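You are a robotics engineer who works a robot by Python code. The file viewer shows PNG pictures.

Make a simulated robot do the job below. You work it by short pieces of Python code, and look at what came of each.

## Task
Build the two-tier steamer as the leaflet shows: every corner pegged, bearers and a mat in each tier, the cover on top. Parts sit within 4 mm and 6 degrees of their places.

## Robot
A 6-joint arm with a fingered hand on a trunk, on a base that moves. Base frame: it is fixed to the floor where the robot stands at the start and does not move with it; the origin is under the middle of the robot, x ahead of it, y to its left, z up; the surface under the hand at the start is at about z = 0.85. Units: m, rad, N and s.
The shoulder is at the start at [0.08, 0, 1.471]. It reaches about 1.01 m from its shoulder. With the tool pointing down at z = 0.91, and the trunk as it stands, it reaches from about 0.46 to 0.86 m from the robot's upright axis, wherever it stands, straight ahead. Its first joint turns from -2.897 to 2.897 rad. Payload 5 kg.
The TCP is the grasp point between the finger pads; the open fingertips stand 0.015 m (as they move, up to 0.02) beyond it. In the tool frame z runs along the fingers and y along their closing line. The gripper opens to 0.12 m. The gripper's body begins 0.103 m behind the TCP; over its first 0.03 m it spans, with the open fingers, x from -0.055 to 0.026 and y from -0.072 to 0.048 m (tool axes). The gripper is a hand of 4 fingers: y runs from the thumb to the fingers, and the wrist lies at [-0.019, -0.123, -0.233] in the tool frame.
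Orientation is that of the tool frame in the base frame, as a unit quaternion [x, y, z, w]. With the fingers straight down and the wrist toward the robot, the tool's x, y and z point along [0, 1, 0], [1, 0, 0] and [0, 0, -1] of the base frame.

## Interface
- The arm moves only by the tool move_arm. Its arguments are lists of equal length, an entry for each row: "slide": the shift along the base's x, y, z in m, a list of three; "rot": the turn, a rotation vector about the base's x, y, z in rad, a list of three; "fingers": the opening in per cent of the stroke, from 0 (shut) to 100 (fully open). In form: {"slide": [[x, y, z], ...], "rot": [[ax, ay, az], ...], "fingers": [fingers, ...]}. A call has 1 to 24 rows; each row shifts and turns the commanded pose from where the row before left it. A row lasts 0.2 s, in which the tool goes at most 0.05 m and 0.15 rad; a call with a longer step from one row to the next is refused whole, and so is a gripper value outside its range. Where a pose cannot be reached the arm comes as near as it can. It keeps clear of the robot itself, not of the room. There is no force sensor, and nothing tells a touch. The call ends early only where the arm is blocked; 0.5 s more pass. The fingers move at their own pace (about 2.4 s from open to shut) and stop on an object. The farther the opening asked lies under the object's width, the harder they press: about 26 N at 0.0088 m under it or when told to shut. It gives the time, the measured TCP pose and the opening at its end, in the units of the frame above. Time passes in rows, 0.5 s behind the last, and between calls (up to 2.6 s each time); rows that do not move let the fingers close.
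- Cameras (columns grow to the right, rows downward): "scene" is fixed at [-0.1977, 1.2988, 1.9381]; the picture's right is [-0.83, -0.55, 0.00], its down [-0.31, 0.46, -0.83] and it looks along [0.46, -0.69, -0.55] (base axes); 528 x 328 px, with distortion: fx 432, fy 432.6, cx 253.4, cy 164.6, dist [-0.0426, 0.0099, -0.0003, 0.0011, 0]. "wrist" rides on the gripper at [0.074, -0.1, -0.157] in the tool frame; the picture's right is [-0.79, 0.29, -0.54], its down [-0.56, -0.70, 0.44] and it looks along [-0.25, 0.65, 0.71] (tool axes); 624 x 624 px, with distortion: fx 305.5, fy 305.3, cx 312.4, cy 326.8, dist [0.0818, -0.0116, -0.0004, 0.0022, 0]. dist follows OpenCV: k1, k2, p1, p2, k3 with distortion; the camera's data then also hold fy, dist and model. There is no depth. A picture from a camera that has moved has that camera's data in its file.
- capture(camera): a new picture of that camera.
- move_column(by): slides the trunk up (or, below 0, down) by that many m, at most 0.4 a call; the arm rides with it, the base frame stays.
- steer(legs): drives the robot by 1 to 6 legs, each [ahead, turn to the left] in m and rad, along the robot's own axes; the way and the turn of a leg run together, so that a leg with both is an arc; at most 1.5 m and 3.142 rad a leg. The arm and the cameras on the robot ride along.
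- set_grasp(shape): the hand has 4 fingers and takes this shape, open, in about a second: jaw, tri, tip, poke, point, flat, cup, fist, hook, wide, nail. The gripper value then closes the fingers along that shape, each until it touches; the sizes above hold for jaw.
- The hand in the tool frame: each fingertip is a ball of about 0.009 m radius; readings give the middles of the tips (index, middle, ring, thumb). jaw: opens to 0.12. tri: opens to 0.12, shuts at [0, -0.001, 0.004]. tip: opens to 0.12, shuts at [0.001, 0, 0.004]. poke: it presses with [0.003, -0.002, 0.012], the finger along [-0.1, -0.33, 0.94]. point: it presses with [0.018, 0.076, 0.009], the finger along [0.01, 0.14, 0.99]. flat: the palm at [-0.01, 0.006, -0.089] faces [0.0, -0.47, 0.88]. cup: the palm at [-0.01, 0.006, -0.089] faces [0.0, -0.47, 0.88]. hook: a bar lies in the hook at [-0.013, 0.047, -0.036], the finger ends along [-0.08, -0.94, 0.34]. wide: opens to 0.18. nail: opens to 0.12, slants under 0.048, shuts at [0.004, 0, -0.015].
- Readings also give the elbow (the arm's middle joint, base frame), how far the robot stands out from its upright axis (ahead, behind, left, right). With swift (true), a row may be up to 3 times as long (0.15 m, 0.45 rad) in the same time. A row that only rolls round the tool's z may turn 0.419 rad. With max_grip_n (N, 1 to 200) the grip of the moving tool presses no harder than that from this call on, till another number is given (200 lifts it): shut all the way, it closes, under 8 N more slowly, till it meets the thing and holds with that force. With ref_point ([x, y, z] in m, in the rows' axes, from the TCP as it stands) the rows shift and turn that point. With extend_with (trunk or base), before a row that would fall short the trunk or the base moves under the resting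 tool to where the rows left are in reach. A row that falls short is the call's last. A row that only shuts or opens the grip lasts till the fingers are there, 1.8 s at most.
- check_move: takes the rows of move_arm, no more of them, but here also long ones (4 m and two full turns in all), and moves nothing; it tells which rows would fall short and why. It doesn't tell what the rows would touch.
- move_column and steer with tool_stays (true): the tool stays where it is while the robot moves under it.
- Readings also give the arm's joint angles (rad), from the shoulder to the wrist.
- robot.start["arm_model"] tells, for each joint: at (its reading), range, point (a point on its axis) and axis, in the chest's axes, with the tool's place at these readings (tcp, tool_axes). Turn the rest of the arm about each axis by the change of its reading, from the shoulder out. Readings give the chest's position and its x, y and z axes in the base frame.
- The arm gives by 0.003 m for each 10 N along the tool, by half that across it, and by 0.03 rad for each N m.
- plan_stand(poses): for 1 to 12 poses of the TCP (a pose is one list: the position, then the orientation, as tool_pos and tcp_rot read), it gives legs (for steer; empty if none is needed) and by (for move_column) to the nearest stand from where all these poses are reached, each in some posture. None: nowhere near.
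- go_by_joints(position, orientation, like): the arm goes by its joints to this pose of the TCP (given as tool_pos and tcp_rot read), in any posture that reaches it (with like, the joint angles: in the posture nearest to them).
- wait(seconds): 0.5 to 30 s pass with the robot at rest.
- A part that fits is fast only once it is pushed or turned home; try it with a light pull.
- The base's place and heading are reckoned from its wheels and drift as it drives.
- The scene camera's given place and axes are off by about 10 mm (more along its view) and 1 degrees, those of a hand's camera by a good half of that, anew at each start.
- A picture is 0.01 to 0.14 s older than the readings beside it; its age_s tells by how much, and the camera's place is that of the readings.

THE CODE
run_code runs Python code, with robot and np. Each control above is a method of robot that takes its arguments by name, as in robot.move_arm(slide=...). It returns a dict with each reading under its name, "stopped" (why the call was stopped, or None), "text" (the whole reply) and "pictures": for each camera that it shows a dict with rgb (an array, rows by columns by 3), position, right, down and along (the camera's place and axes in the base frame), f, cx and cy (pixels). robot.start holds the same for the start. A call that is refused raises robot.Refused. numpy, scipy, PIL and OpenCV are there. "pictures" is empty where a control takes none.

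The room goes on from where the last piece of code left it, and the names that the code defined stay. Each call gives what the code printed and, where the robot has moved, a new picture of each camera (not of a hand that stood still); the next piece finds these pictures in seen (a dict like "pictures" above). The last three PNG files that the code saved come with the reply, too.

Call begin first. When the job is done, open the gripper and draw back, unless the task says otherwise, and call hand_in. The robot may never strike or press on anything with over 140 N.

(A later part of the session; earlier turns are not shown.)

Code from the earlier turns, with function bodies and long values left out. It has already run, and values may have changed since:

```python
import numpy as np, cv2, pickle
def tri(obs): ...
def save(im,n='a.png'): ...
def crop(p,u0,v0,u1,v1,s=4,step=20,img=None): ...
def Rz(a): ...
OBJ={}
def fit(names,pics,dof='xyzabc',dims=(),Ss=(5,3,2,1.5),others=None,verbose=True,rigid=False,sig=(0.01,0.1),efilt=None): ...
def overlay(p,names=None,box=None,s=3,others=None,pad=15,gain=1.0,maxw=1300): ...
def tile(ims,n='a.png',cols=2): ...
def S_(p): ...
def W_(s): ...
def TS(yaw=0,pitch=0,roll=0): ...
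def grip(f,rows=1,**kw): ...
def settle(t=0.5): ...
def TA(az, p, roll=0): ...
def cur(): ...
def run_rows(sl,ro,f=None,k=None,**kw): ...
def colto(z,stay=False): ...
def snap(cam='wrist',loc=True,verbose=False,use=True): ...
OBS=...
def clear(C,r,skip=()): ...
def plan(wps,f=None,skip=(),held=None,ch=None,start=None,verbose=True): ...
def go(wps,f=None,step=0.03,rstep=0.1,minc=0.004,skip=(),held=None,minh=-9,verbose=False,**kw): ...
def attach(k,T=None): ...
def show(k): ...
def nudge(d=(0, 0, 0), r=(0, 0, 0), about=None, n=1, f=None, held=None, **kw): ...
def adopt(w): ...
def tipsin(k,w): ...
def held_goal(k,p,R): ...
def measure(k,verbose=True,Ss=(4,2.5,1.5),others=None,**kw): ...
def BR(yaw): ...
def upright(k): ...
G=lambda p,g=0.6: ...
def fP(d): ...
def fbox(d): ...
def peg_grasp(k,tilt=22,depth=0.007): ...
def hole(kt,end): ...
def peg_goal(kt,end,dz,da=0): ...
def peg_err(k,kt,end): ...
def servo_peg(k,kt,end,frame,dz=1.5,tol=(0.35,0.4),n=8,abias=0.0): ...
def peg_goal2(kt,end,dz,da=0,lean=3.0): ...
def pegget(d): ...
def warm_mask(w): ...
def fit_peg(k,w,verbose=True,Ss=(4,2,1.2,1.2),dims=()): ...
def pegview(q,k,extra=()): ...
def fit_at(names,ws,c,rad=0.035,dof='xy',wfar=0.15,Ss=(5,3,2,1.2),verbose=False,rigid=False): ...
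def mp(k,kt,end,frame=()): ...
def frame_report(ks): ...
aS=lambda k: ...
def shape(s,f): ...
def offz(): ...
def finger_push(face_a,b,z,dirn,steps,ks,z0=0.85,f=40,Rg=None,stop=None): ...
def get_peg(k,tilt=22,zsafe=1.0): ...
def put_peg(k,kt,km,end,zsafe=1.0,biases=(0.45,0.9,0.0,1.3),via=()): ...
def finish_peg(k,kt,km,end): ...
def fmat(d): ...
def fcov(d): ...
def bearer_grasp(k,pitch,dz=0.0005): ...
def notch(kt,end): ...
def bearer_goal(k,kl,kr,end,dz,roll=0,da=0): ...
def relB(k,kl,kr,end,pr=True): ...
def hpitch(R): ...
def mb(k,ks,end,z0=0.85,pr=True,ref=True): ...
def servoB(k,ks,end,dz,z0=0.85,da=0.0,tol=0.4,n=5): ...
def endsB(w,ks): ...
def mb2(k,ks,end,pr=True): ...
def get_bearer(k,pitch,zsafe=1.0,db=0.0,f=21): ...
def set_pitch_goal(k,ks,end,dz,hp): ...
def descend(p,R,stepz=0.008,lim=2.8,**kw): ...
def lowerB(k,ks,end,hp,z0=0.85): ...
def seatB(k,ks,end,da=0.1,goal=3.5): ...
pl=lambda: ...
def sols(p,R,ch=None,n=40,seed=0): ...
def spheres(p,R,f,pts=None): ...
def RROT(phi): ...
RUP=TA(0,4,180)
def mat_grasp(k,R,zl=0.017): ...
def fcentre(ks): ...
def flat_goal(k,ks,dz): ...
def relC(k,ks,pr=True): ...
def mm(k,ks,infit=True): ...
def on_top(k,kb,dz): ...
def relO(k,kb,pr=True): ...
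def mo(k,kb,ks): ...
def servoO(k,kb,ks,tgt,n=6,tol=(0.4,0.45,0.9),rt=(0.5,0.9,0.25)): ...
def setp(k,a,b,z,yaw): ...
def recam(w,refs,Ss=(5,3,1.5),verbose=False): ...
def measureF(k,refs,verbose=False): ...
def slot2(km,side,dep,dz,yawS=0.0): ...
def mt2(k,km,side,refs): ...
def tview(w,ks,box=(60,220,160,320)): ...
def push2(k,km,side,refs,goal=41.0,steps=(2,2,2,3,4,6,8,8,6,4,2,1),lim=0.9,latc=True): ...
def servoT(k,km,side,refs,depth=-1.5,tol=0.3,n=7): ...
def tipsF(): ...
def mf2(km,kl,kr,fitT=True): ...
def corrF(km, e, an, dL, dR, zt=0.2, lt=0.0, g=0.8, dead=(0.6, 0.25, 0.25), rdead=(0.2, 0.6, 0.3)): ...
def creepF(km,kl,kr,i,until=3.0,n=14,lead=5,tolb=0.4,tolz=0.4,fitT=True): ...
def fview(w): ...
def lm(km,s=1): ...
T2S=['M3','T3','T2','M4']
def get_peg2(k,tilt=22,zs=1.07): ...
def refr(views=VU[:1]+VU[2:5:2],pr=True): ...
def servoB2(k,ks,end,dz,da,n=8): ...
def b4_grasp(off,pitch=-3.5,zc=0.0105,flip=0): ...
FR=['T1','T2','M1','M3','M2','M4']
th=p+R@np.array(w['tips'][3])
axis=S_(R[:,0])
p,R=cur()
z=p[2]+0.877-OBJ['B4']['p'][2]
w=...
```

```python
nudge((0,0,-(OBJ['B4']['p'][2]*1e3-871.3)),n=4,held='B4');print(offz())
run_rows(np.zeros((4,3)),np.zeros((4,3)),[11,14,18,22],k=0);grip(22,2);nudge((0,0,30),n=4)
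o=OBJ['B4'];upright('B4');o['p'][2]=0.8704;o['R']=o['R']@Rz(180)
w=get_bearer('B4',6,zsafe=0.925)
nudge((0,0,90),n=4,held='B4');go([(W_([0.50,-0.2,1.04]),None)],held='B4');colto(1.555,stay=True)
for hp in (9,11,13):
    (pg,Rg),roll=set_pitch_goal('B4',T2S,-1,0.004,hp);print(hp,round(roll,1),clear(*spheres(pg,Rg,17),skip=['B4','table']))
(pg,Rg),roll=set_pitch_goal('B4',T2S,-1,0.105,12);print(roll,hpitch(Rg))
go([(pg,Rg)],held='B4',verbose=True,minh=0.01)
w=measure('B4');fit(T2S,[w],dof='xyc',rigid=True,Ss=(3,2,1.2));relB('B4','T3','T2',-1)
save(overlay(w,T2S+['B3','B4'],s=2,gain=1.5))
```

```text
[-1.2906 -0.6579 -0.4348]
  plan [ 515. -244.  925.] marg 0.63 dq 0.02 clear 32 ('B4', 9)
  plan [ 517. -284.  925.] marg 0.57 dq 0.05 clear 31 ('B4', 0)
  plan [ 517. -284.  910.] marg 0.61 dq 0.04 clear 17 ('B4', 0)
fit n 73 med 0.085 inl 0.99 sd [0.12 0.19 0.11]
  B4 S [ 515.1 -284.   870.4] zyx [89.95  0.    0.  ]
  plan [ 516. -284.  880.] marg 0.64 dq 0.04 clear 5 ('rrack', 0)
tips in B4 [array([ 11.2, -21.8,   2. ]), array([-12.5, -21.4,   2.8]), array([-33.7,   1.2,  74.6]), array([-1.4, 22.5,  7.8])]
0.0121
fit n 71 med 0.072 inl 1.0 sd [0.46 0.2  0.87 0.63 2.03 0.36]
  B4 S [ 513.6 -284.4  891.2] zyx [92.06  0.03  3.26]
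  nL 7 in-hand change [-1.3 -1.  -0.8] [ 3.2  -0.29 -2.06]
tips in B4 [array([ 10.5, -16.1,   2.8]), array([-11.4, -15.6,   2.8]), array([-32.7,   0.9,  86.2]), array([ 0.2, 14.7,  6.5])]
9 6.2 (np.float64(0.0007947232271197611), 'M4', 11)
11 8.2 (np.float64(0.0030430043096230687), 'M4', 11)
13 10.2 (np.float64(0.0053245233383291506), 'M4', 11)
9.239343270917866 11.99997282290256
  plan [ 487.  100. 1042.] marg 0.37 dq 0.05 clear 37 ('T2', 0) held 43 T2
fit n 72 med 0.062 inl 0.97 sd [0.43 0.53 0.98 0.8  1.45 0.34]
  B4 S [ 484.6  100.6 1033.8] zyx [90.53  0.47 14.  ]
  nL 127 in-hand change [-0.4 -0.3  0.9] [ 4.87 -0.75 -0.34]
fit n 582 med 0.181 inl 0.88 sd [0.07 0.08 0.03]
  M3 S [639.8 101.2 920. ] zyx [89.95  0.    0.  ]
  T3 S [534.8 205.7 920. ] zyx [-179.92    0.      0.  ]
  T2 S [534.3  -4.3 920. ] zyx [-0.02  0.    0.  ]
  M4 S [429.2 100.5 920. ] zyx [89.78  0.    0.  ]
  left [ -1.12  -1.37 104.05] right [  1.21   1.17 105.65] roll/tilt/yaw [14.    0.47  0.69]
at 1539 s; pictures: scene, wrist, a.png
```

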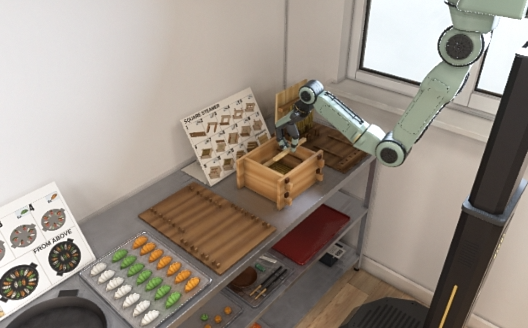

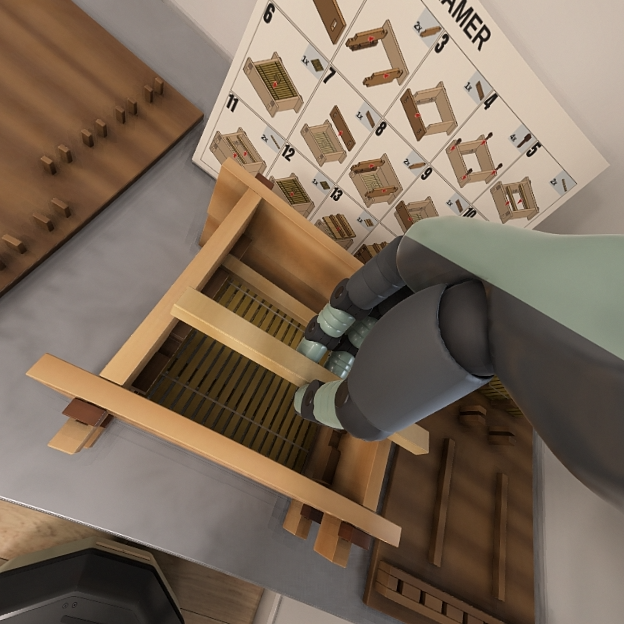

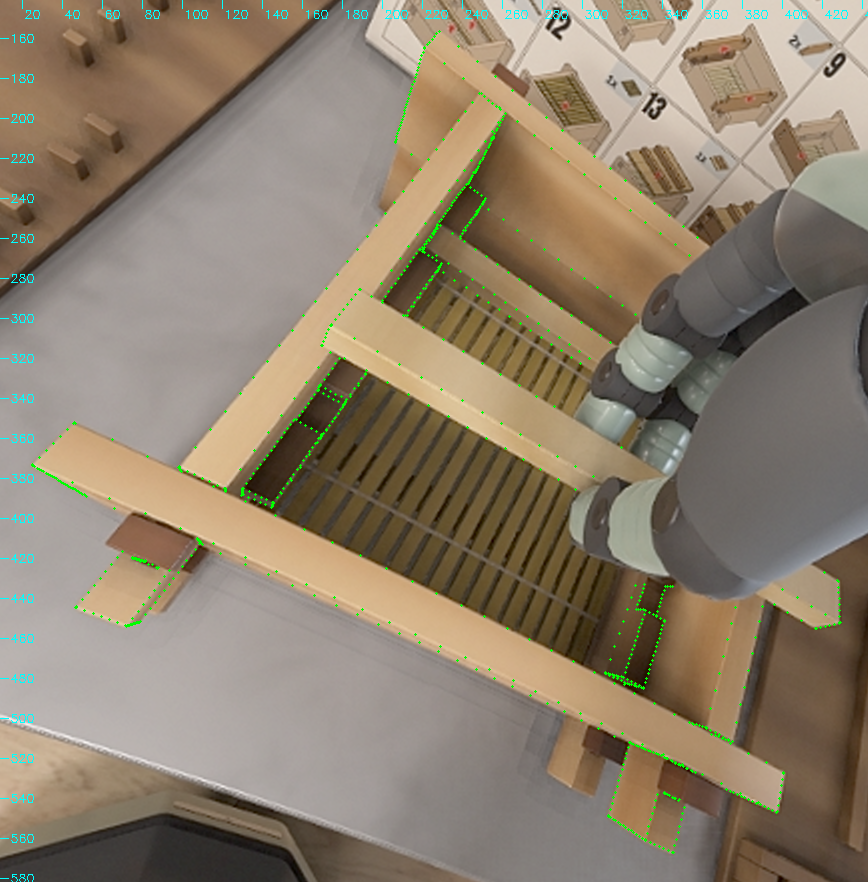

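```python
w=lowerB('B4',T2S,-1,11.5)
ok,w=servoB2('B4',T2S,-1,13.5,-0.2);print(ok)
if ok:
    for dz in (3,3,2.5):
        nudge((0,0,-dz),held='B4',n=3);w,eL,eR,an=mb2('B4',T2S,-1)
        if offz()[2]>1.8:break
endsB(w,T2S+['B4'])
```

```text
plan [ 488.  101. 1006.] marg 0.42 dq 0.05 clear 32 ('M4', 9) held 6 T2
nL 116 frame d [ 0.01 -0.04  0.  ]  left [-0.34 -0.91 70.23] right [ 1.63  1.67 66.43] roll/tilt/yaw [13.37 -1.13  0.58]
nL 115 frame d [-0.05 -0.04  0.  ]  left [-0.74 -0.88 67.75] right [-0.46  1.66 65.55] roll/tilt/yaw [13.48 -0.65  0.08]
nL 113 frame d [0.03 0.02 0.  ]  left [-0.57 -1.25 66.58] right [-0.66  1.29 66.71] roll/tilt/yaw [13.58  0.04 -0.03]
nL 112 frame d [-0.02  0.14  0.  ]  left [ 0.29 -0.52 66.68] right [ 0.18  2.01 66.79] roll/tilt/yaw [13.65  0.03 -0.03]
False
nL 114 frame d [-0.01 -0.14  0.  ]  left [ 0.68 -1.69 62.86] right [ 0.74  0.84 62.37] roll/tilt/yaw [13.84 -0.15  0.02]
nL 109 frame d [0.   0.06 0.  ]  left [ 0.75 -1.61 58.  ] right [ 0.8   0.93 57.76] roll/tilt/yaw [13.95 -0.07  0.01]
nL 100 frame d [0.02 0.08 0.  ]  left [ 1.28 -1.75 46.89] right [ 1.65  0.79 45.86] roll/tilt/yaw [ 8.35 -0.31  0.11]
nL 92 frame d [ 0.01 -0.05  0.  ]  left [ 0.46 -1.7  31.03] right [ 0.64  0.84 30.1 ] roll/tilt/yaw [ 8.38 -0.27  0.05]
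nL 80 frame d [0.06 0.18 0.  ]  left [ 0.48 -1.31 16.67] right [ 0.45  1.22 16.51] roll/tilt/yaw [ 8.78 -0.05 -0.01]
nL 80 frame d [-0.03 -0.14  0.  ]  left [ 0.7  -1.47 16.03] right [-0.8   1.12 20.  ] roll/tilt/yaw [ 8.87  1.17 -0.45]
nL 78 frame d [-0.08 -0.11  0.  ]  left [ 0.9  -1.3  13.02] right [-0.6   1.25 14.65] roll/tilt/yaw [ 8.97  0.48 -0.45]
nL 77 frame d [ 0.05 -0.03  0.  ]  left [ 0.04 -1.91 12.92] right [ 0.36  0.63 14.06] roll/tilt/yaw [9.08 0.34 0.09]
True
nL 75 frame d [0.2 0.1 0. ] offz [-0.3 -0.1 -0.3]  left [-0.04 -1.86 10.43] right [ 0.23  0.68 11.65] roll/tilt/yaw [9.07 0.36 0.08]
nL 73 frame d [0.11 0.06 0.  ] offz [-0.1 -0.1  0. ]  left [-0.8  -1.88  7.2 ] right [-0.22  0.65  8.47] roll/tilt/yaw [9.13 0.37 0.17]
nL 72 frame d [0.38 0.   0.  ] offz [-0.1  0.  -0. ]  left [-1.21 -1.92  5.64] right [-0.86  0.62  6.7 ] roll/tilt/yaw [9.09 0.31 0.1 ]
at 1558 s; pictures: scene, wrist, a.png
```

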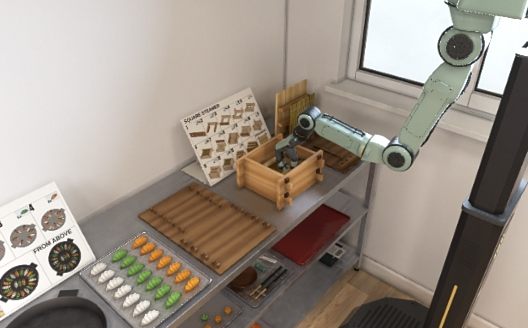

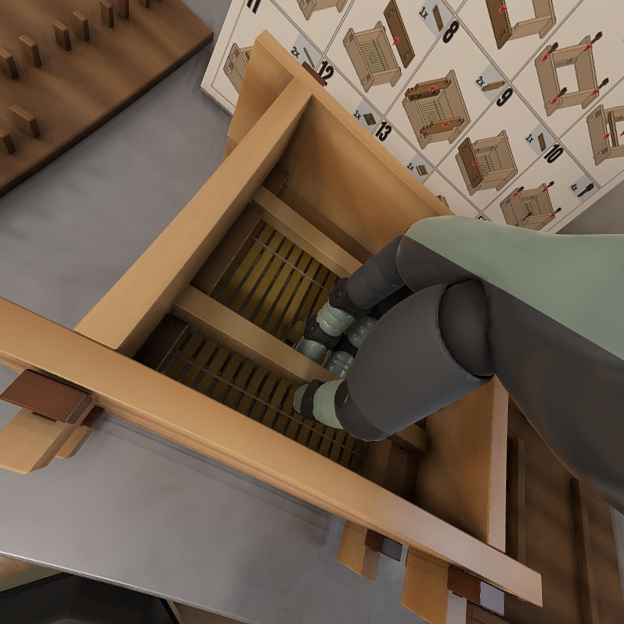

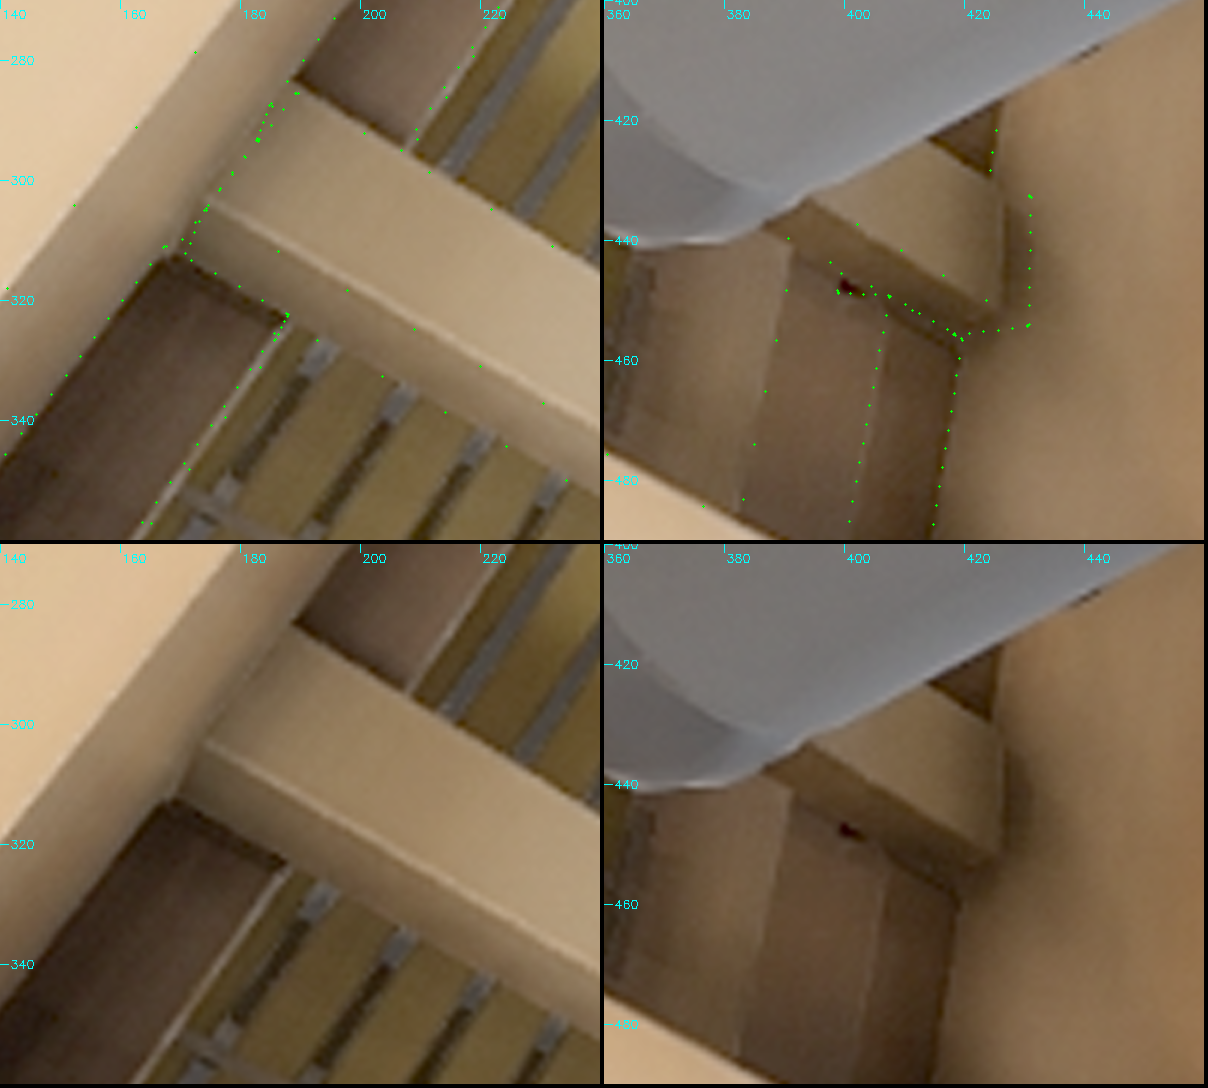

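```python
nudge((0.3,0.3,-1),held='B4',n=2);w,eL,eR,an=mb2('B4',T2S,-1)
run_rows(np.zeros((4,3)),np.zeros((4,3)),[10,13,15,17],k=0);grip(17,2);settle();w1=snap()
nudge((1,0,15),n=3);nudge((10,0,60),n=4)
VU2=[([0.48,0.10,1.07],TS(-10,10)),([0.48,0.0,1.07],TS(0,5)),([0.58,-0.02,1.07],TS(-35,0)),([0.60,0.17,1.07],TS(-25,-5))]
ws=refr(VU2)
for k,e in (('B4',-1),('B3',1)):
    OBJ[k]['p'],OBJ[k]['R']=bearer_goal(k,'T3','T2',e,0.001);fit(k,ws,Ss=(3,2,1.2),verbose=False);relB(k,'T3','T2',e)
tile([overlay(q,T2S+['B3','B4'],s=1.4,gain=1.4) for q in ws],'b.png');endsB(w1,T2S+['B4'])
```

```text
nL 71 frame d [ 0.13 -0.09  0.  ] offz [-0.7  0.6  0.6]  left [-0.81 -1.73  3.77] right [-0.44  0.81  4.87] roll/tilt/yaw [9.07 0.32 0.11]
fit n 1622 med 0.14 inl 0.94 sd [0.08 0.09 0.05]
  M3 S [640.8 101.1 920. ] zyx [89.61  0.    0.  ]
  T3 S [536.3 205.9 920. ] zyx [-179.9    0.     0. ]
  T2 S [534.4  -4.3 920. ] zyx [-0.1  0.   0. ]
  M4 S [429.9 100.7 920. ] zyx [89.78  0.    0.  ]
  tip depth 41.52 lat 0.23 z 0.00 | yaw 0.49 pitch 0.00 roll 0.00
  tip depth 41.09 lat -0.46 z 0.00 | yaw 0.29 pitch 0.00 roll 0.00
  L depth 40.66 lat 0.26 z 0.20 | R depth 41.73 lat -0.03 z 0.20 | yaw -0.22 pitch 0.00 roll 0.00
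  left [ 0.7  -0.04  1.04] right [1.07 2.58 1.34] roll/tilt/yaw [-1.74  0.09  0.1 ]
  left [-0.1  -0.66  1.39] right [0.14 2.31 1.19] roll/tilt/yaw [-0.72 -0.06  0.06]
at 1573 s; pictures: scene, wrist, b.png, a.png
```

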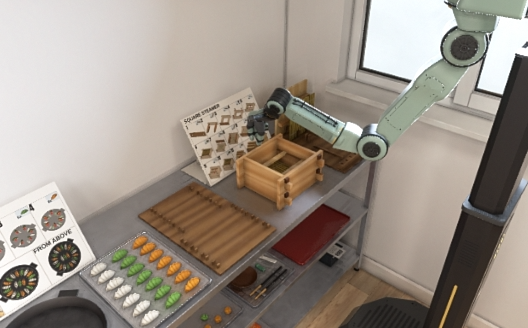

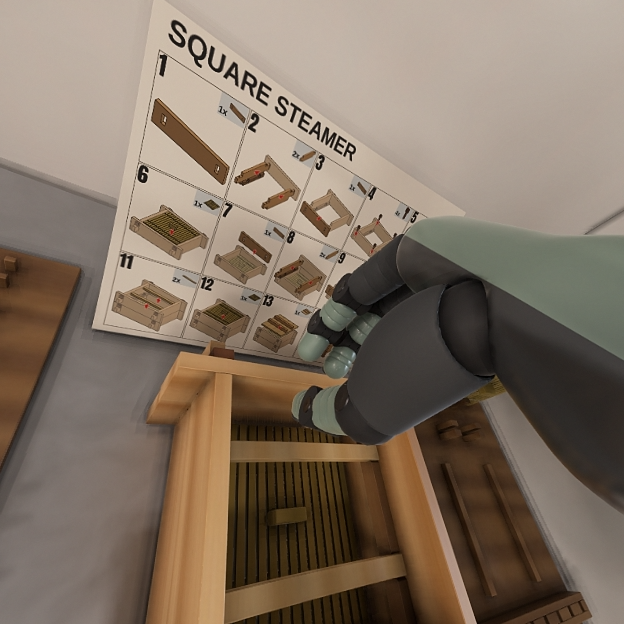

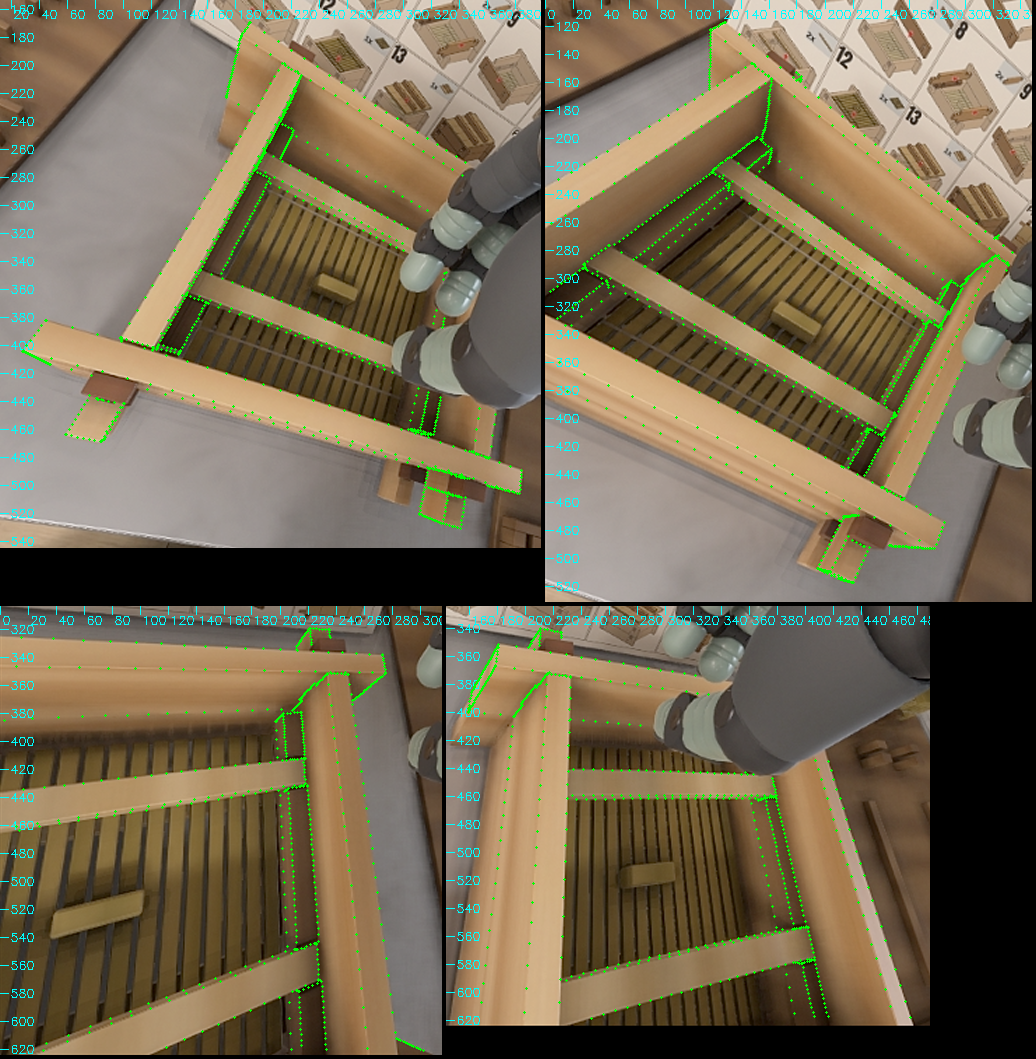

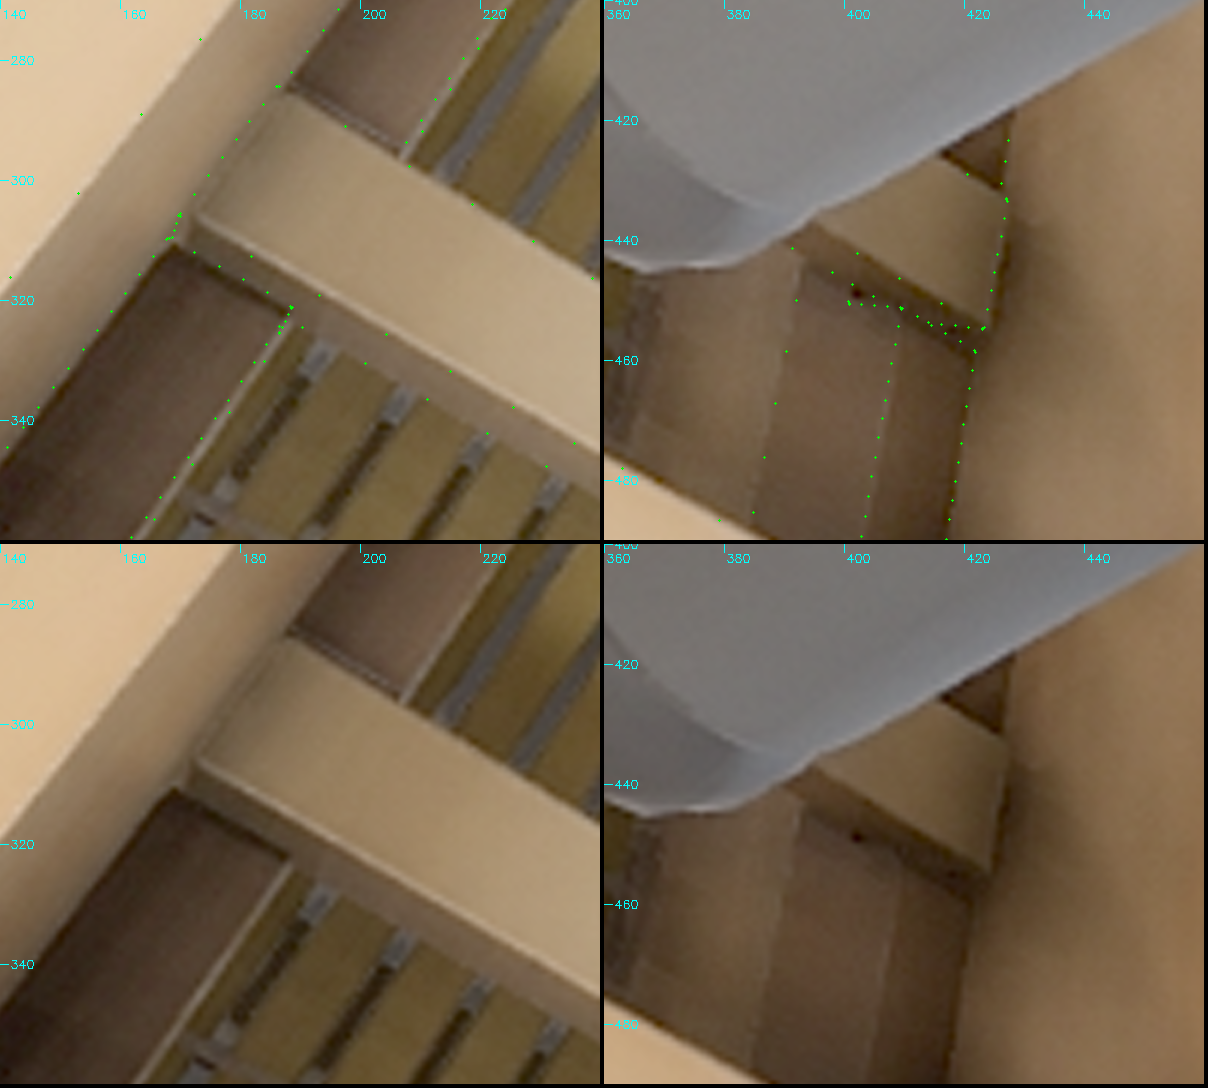

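```python
go([(W_([0.52,-0.05,1.08]),TS(0)),(W_([0.52,-0.19,1.075]),TS(0))]);grip(22);colto(1.50,stay=True)
PR2=W_([0.52,-0.19,1.075])
wps=[(PR2,RROT(a)) for a in (45,90,135,180)]+[(W_([0.56,-0.2815,0.99]),RUP)]
go(wps,verbose=True,minc=0.015);settle();w=snap();print(w['nL']);adopt(w);wa=w
go([(W_([0.60,-0.24,0.98]),TA(-10,8,180))]);settle();wb=snap();print(wb['nL'])
tile([crop(wa,200,180,380,360,s=3.6,img=G(wa)),crop(wb,120,160,320,360,s=3.2,img=G(wb))])
```

```text
plan [ 520. -190. 1075.] marg 0.39 dq 0.07 clear 133 ('sill', 13)
  plan [ 520. -190. 1075.] marg 0.42 dq 0.07 clear 105 ('sill', 13)
  plan [ 520. -190. 1075.] marg 0.53 dq 0.08 clear 106 ('sill', 13)
  plan [ 520. -190. 1075.] marg 0.41 dq 0.10 clear 115 ('M4', 8)
  plan [ 560. -282.  990.] marg 0.44 dq 0.07 clear 39 ('sill', 17)
112
80
at 1589 s; pictures: scene, wrist, a.png
```

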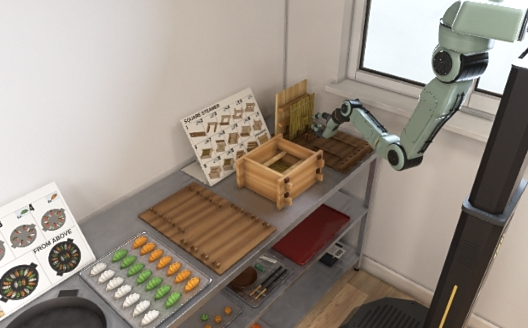

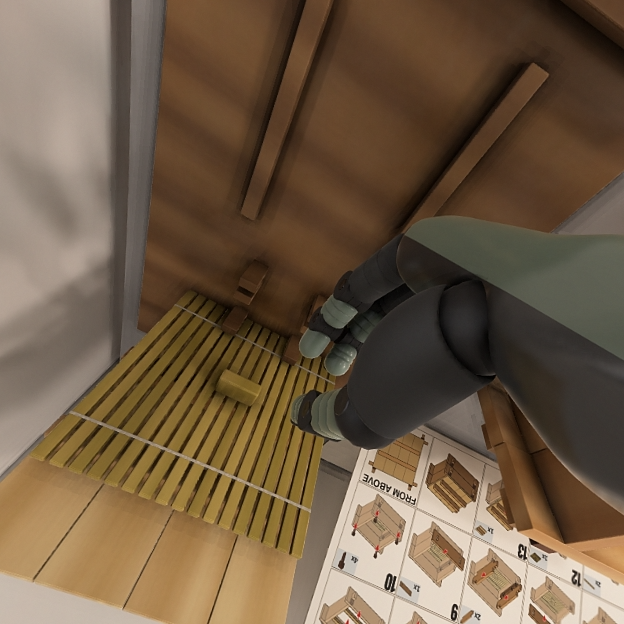

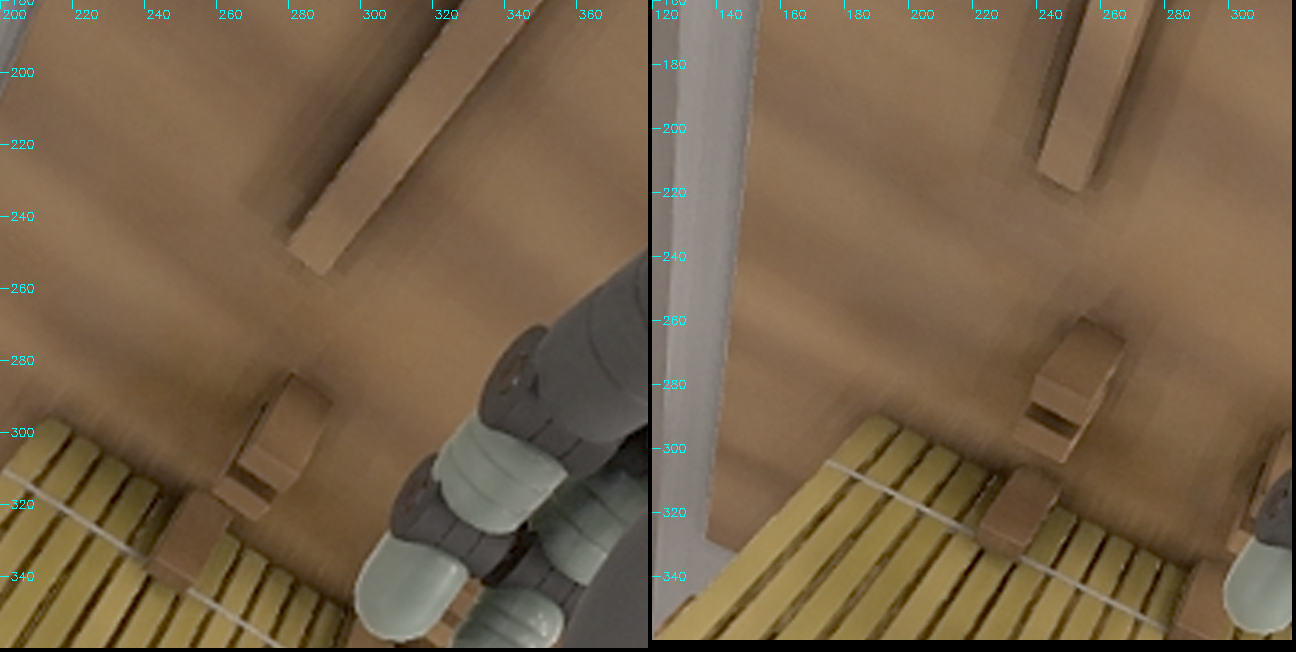

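```python
for ua,ub in (((268.5,304.5),(239,278)),((283.5,311),(256.5,285)),((281,283.5),(254.5,259.5)),((292.5,293),(267.5,266.5)),((259,316),(233,297)),((271,325),(248,304))):
    r=tri([(wa,ua),(wb,ub)]);X=r[0] if isinstance(r,tuple) else r;print((S_(X)*1e3).round(1))
fit('Mat2',[wa,wb],Ss=(2.5,1.5,1.2),sig=(0.002,0.02))
```

```text
[ 626.6 -324.2  896.2]
[ 626.7 -308.2  892.4]
[ 628.2 -323.2  857.9]
[ 622.6 -308.6  865.8]
[ 652.4 -323.5  892.8]
[ 649.2 -308.3  896.2]
fit n 283 med 0.156 inl 0.92 sd [0.22 0.12 0.13 0.1  0.18 0.24]
  Mat2 S [ 706.  -281.5  954.5] zyx [-90.12  -0.08  89.76]
at 1589 s; pictures: none, as the robot has not moved
```

```python
OBS['pinR1']=[0.626,0.653,-0.3235,-0.308,0.86,0.895];OBS['pinL1']=[0.626,0.653,-0.255,-0.2395,0.86,0.895]
colto(1.46,stay=True);grip(20);RUP2=TA(0,5,180)
gp,Rg=mat_grasp('Mat2',RUP2)
wps=[(gp+W_([-0.06,0,0.012]),Rg),(gp+W_([-0.022,0,0.002]),Rg)];plan(wps+[(gp,Rg)],skip=['Mat2'])
go(wps,skip=['Mat2'],step=0.012,minc=0.002);settle();w=snap();adopt(w);print(w['nL']);fit('Mat2',[w],dof='xy',Ss=(2,1.2),sig=(0.002,0.02));gp,Rg=mat_grasp('Mat2',RUP2)
go([(gp,Rg)],skip=['Mat2'],step=0.005,k=0,minc=0.0);settle();w=snap();adopt(w);tipsin('Mat2',w);print(offz())
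grip(12);grip(2);grip(2,3);settle();w=snap();attach('Mat2',(w['T'],w['TR']));adopt(w);print(w['gw'],offz());tipsin('Mat2',w)
nudge((0,0,12),n=4,held='Mat2');w=measure('Mat2',Ss=(3,2,1.2),others=[]);tipsin('Mat2',w)
save(overlay(w,['Mat2'],s=2,gain=1.3))
```

```text
plan [ 625. -281.  967.] marg 0.29 dq 0.13 clear 33 ('sill', 17)
  plan [ 663. -281.  957.] marg 0.55 dq 0.09 clear 9 ('pinL1', 24)
  plan [ 685. -281.  955.] marg 0.55 dq 0.05 clear 6 ('pinL1', 24)
79
fit n 114 med 0.166 inl 0.86 sd [0.2  0.09]
  Mat2 S [ 706.3 -281.7  954.5] zyx [-90.12  -0.08  89.76]
tips in Mat2 [array([ 11.1, -20.4,  17.4]), array([-12.1, -20.7,  17.7]), array([-32.9,  14.6,  85.4]), array([-0.4, 22.4, 15.3])]
[-0.5355 -0.6417 -0.0299]
0.0122 [-0.4647 -0.7576  0.3777]
tips in Mat2 [array([ 10.3, -14. ,  18.1]), array([-11.5, -13.6,  20. ]), array([-32.9,  12.1,  98.6]), array([-0.5, 11.6, 18.5])]
fit n 113 med 0.166 inl 0.89 sd [0.27 0.15 0.18 0.1  0.24 0.31]
  Mat2 S [ 706.3 -281.5  966.1] zyx [-90.09   0.43  89.47]
  nL 89 in-hand change [-0.3  0.1 -0.5] [-0.27 -0.03  0.47]
tips in Mat2 [array([ 10.8, -13.9,  17.5]), array([-11. , -13.7,  19.5]), array([-32.6,  11.5,  98.2]), array([ 0.9, 11.3, 16.7])]
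at 1600 s; pictures: scene, wrist, a.png
```

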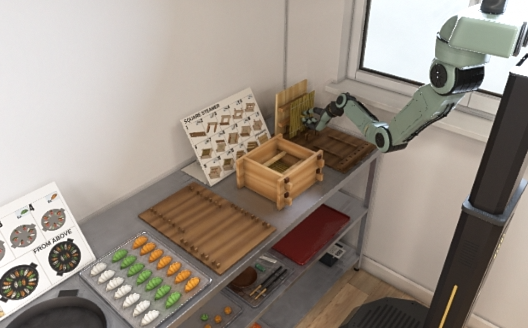

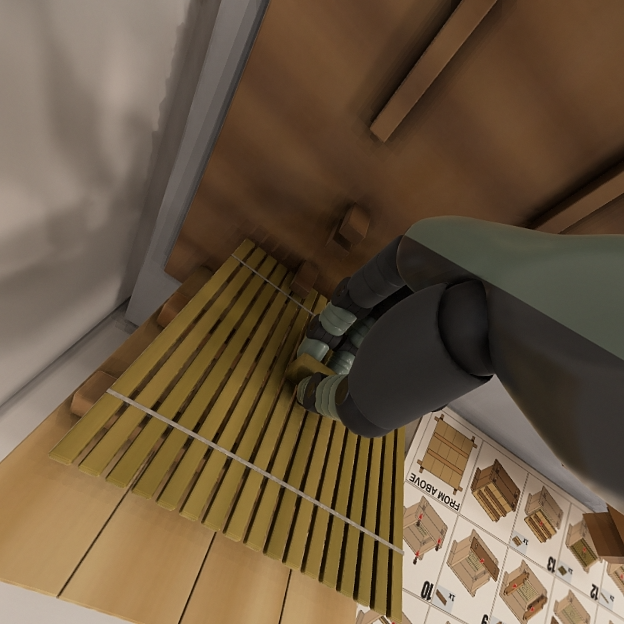

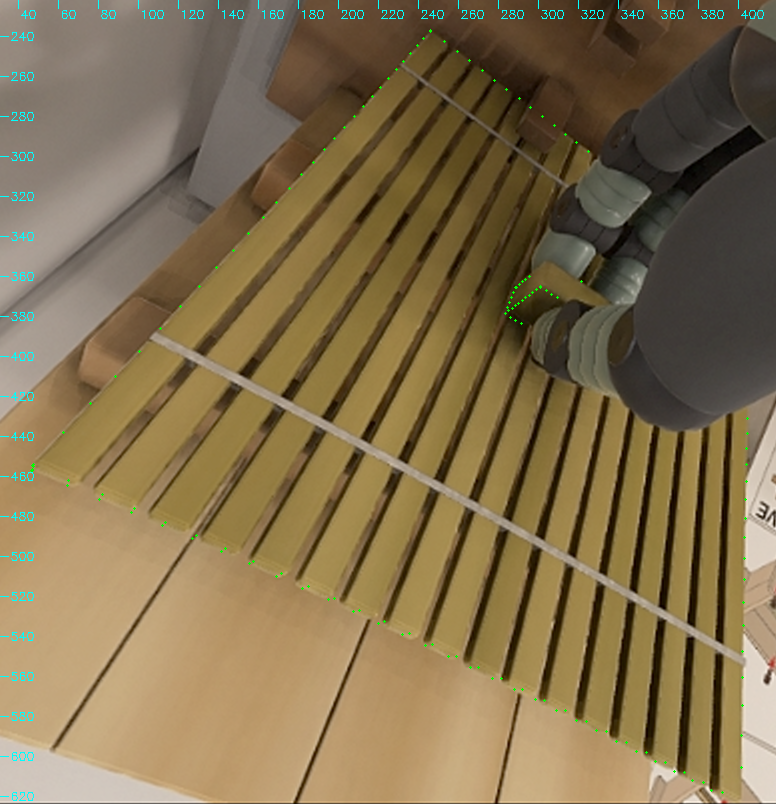

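```python
nudge((0,0,45),n=8,held='Mat2')
PR2=W_([0.52,-0.20,1.075])
go([(W_([0.60,-0.26,1.03]),RUP2)],held='Mat2',minh=0.012,verbose=True,step=0.02);colto(1.53,stay=True)
wps=[(PR2,RROT(a)) for a in (180,135,90,45,0)]
go(wps,held='Mat2',minh=0.015,verbose=True,step=0.02,rstep=0.07)
w=measure('Mat2',Ss=(4,2,1.2),others=[]);tipsin('Mat2',w)
pg,Rg=held_goal('Mat2',*flat_goal('Mat2',T2S,0.09))
go([(W_([0.52,-0.15,1.06]),Rg),(pg+[0,0,0.025],Rg),(pg,Rg)],held='Mat2',verbose=True,step=0.02,minh=0.01);w,e,an=mm('Mat2',T2S)
save(overlay(w,['Mat2']+T2S,s=2,gain=1.3))
```

```text
plan [ 600. -260. 1030.] marg 0.43 dq 0.08 clear 59 ('Cov', 9) held 34 pinR1
  plan [ 520. -200. 1075.] marg 0.46 dq 0.08 clear 92 ('sill', 17) held 51 pinR1
  plan [ 520. -200. 1075.] marg 0.56 dq 0.10 clear 125 ('sill', 13) held 86 rrack
  plan [ 520. -200. 1075.] marg 0.57 dq 0.08 clear 96 ('sill', 13) held 82 rrack
  plan [ 520. -200. 1075.] marg 0.48 dq 0.07 clear 96 ('sill', 13) held 91 rrack
  plan [ 520. -200. 1075.] marg 0.45 dq 0.07 clear 130 ('sill', 13) held 93 M3
fit n 122 med 0.1 inl 0.98 sd [0.1  0.08 0.23 0.3  0.2  0.06]
  Mat2 S [ 519.8 -200.2 1054.2] zyx [90.44 -1.2   2.76]
  nL 119 in-hand change [ 0.3 -0.6  0.1] [-1.24  0.78 -0.92]
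tips in Mat2 [array([ 10.8, -13.5,  17.2]), array([-11.6, -13.4,  17.7]), array([-31.5,   9.3,  99. ]), array([ 0.7, 11.6, 18.1])]
  plan [ 520. -150. 1060.] marg 0.49 dq 0.04 clear 137 ('T2', 0) held 53 M4
  plan [ 536.  101. 1056.] marg 0.55 dq 0.05 clear 54 ('T2', 9) held 46 T3
  plan [ 536.  101. 1031.] marg 0.61 dq 0.03 clear 65 ('T2', 6) held 22 T3
nL 96 frame d [-0.1  -0.11  0.  ] offz [-0.2 -0.4 -0.6]  centre [-0.65  1.14 90.03] rot [ 0.25 -0.24 -0.06]
at 1622 s; pictures: scene, wrist, a.png
```

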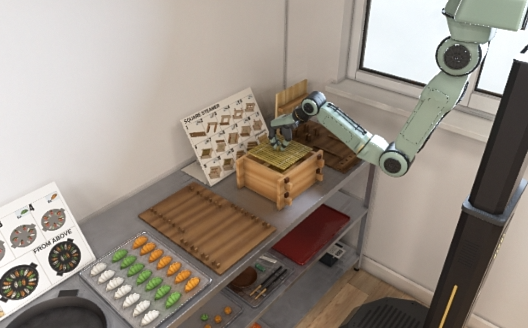

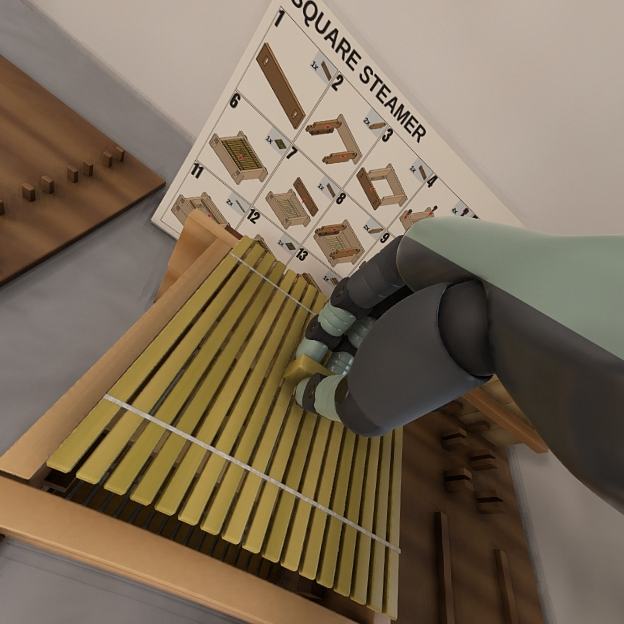

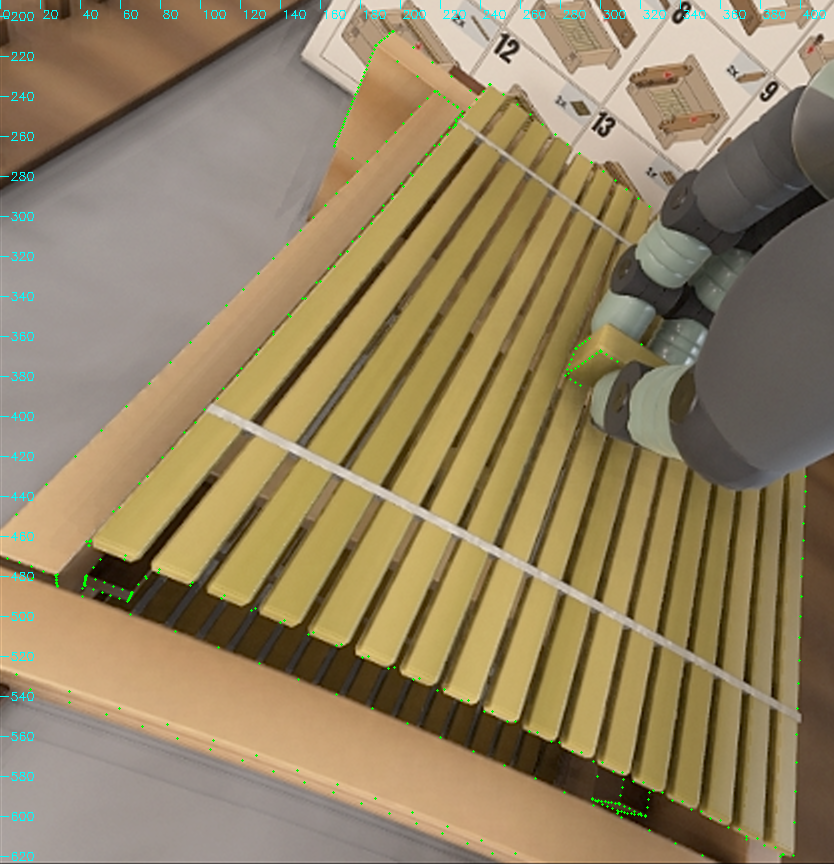

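```python
for dz in (76,66,52,38,28,24):
    nudge((-e[0]*0.8 if abs(e[0])>0.5 else 0,-(e[1]+0.3)*0.8 if abs(e[1]+0.3)>0.5 else 0,dz-e[2]),np.where(np.abs(an)>[1.5,1.5,0.6],-an*0.6,0),about=OBJ['Mat2']['p'],held='Mat2',n=4)
    w,e,an=mm('Mat2',T2S)
    if np.abs(an[:2]).max()>4 or offz()[2]>2:print('stop');break
save(overlay(w,['Mat2']+T2S,s=2,gain=1.6))
```

```text
nL 100 frame d [ 0.03 -0.19  0.  ] offz [ 0.3 -0.3 -0. ]  centre [-0.79 -0.54 75.77] rot [ 0.23 -0.28 -0.06]
nL 99 frame d [0.03 0.07 0.  ] offz [ 0.4 -0.4 -0.2]  centre [ 0.6   0.15 65.8 ] rot [ 0.22 -0.21 -0.05]
nL 95 frame d [ 0.08 -0.09  0.  ] offz [-0.2 -1.1 -0.3]  centre [ 0.49 -0.51 52.11] rot [ 0.27 -0.12  0.02]
nL 96 frame d [-0.01  0.1   0.  ] offz [-0.4 -0.2 -0.1]  centre [ 0.75  0.57 37.94] rot [ 0.3  -0.02 -0.04]
nL 98 frame d [ 0.08 -0.13  0.  ] offz [ 0.4 -1.4  0. ]  centre [-1.4  -0.71 27.71] rot [ 0.3  -0.15 -0.09]
nL 98 frame d [-0.01  0.09  0.  ] offz [0.4 0.  0.2]  centre [-0.04 -0.06 25.11] rot [ 0.26 -0.   -0.14]
at 1632 s; pictures: scene, wrist, a.png
```

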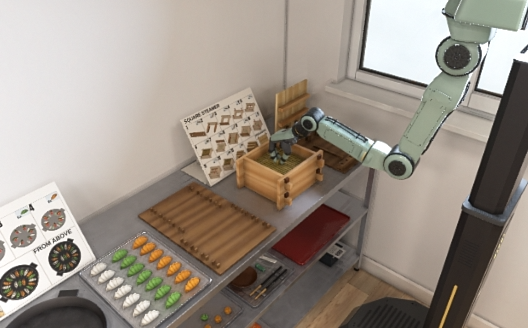

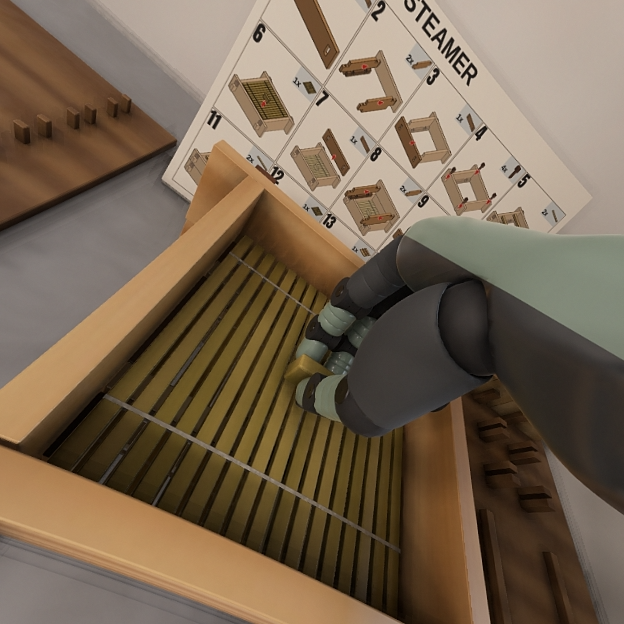

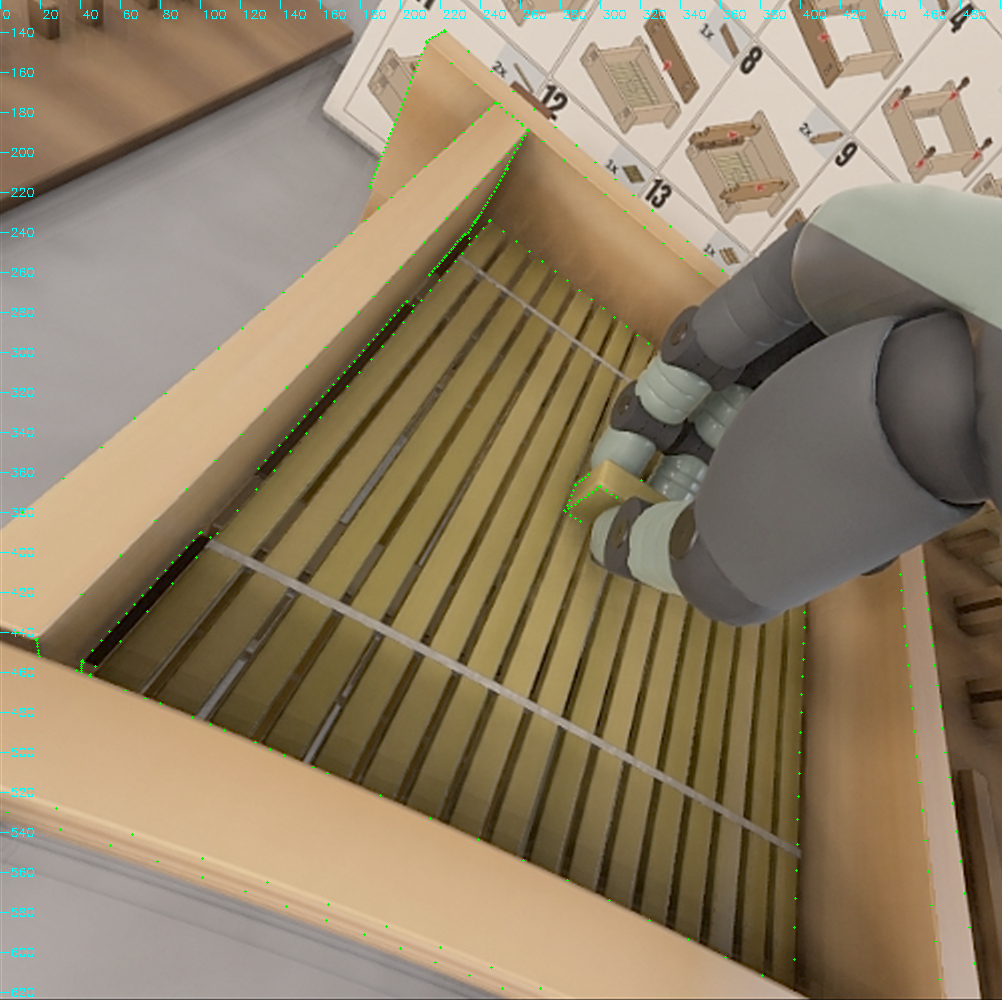

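```python
nudge((0,0,-3),held='Mat2',n=3);w,e,an=mm('Mat2',T2S)
run_rows(np.zeros((5,3)),np.zeros((5,3)),[6,9,12,16,22],k=0);grip(22,2);nudge((0,0,20),n=4);nudge((0,0,60),n=3)
OBJ['Mat2']['p'],OBJ['Mat2']['R']=flat_goal('Mat2',T2S,0.022)
ws=refr(VU2);fit('Mat2',ws,Ss=(3,2,1.2));relC('Mat2',T2S)
tile([overlay(q,['Mat2']+T2S,s=1.3,gain=1.4) for q in ws])
```

```text
nL 100 frame d [ 0.   -0.02  0.  ] offz [0.4 0.3 0.7]  centre [ 0.16  0.14 22.13] rot [ 0.48 -0.03 -0.06]
fit n 1163 med 0.143 inl 0.94 sd [0.09 0.08 0.06]
  M3 S [640.8 101.1 920. ] zyx [89.61  0.    0.  ]
  T3 S [535.9 205.8 920. ] zyx [-179.87    0.      0.  ]
  T2 S [534.4  -4.1 920. ] zyx [-0.03  0.    0.  ]
  M4 S [429.9 100.7 920. ] zyx [89.79  0.    0.  ]
  tip depth 41.10 lat 0.24 z 0.00 | yaw 0.52 pitch 0.00 roll 0.00
  tip depth 41.05 lat -0.08 z 0.00 | yaw 0.36 pitch 0.00 roll 0.00
  L depth 41.08 lat 0.35 z 0.20 | R depth 41.80 lat -0.11 z 0.20 | yaw -0.21 pitch 0.00 roll 0.00
fit n 401 med 0.142 inl 0.93 sd [0.1  0.09 0.18 0.16 0.16 0.09]
  Mat2 S [536.7 100.7 941.2] zyx [89.91 -0.06 -0.23]
  centre [ 1.38 -0.16 21.2 ] rot [ 0.06 -0.23  0.04]
at 1646 s; pictures: scene, wrist, a.png
```

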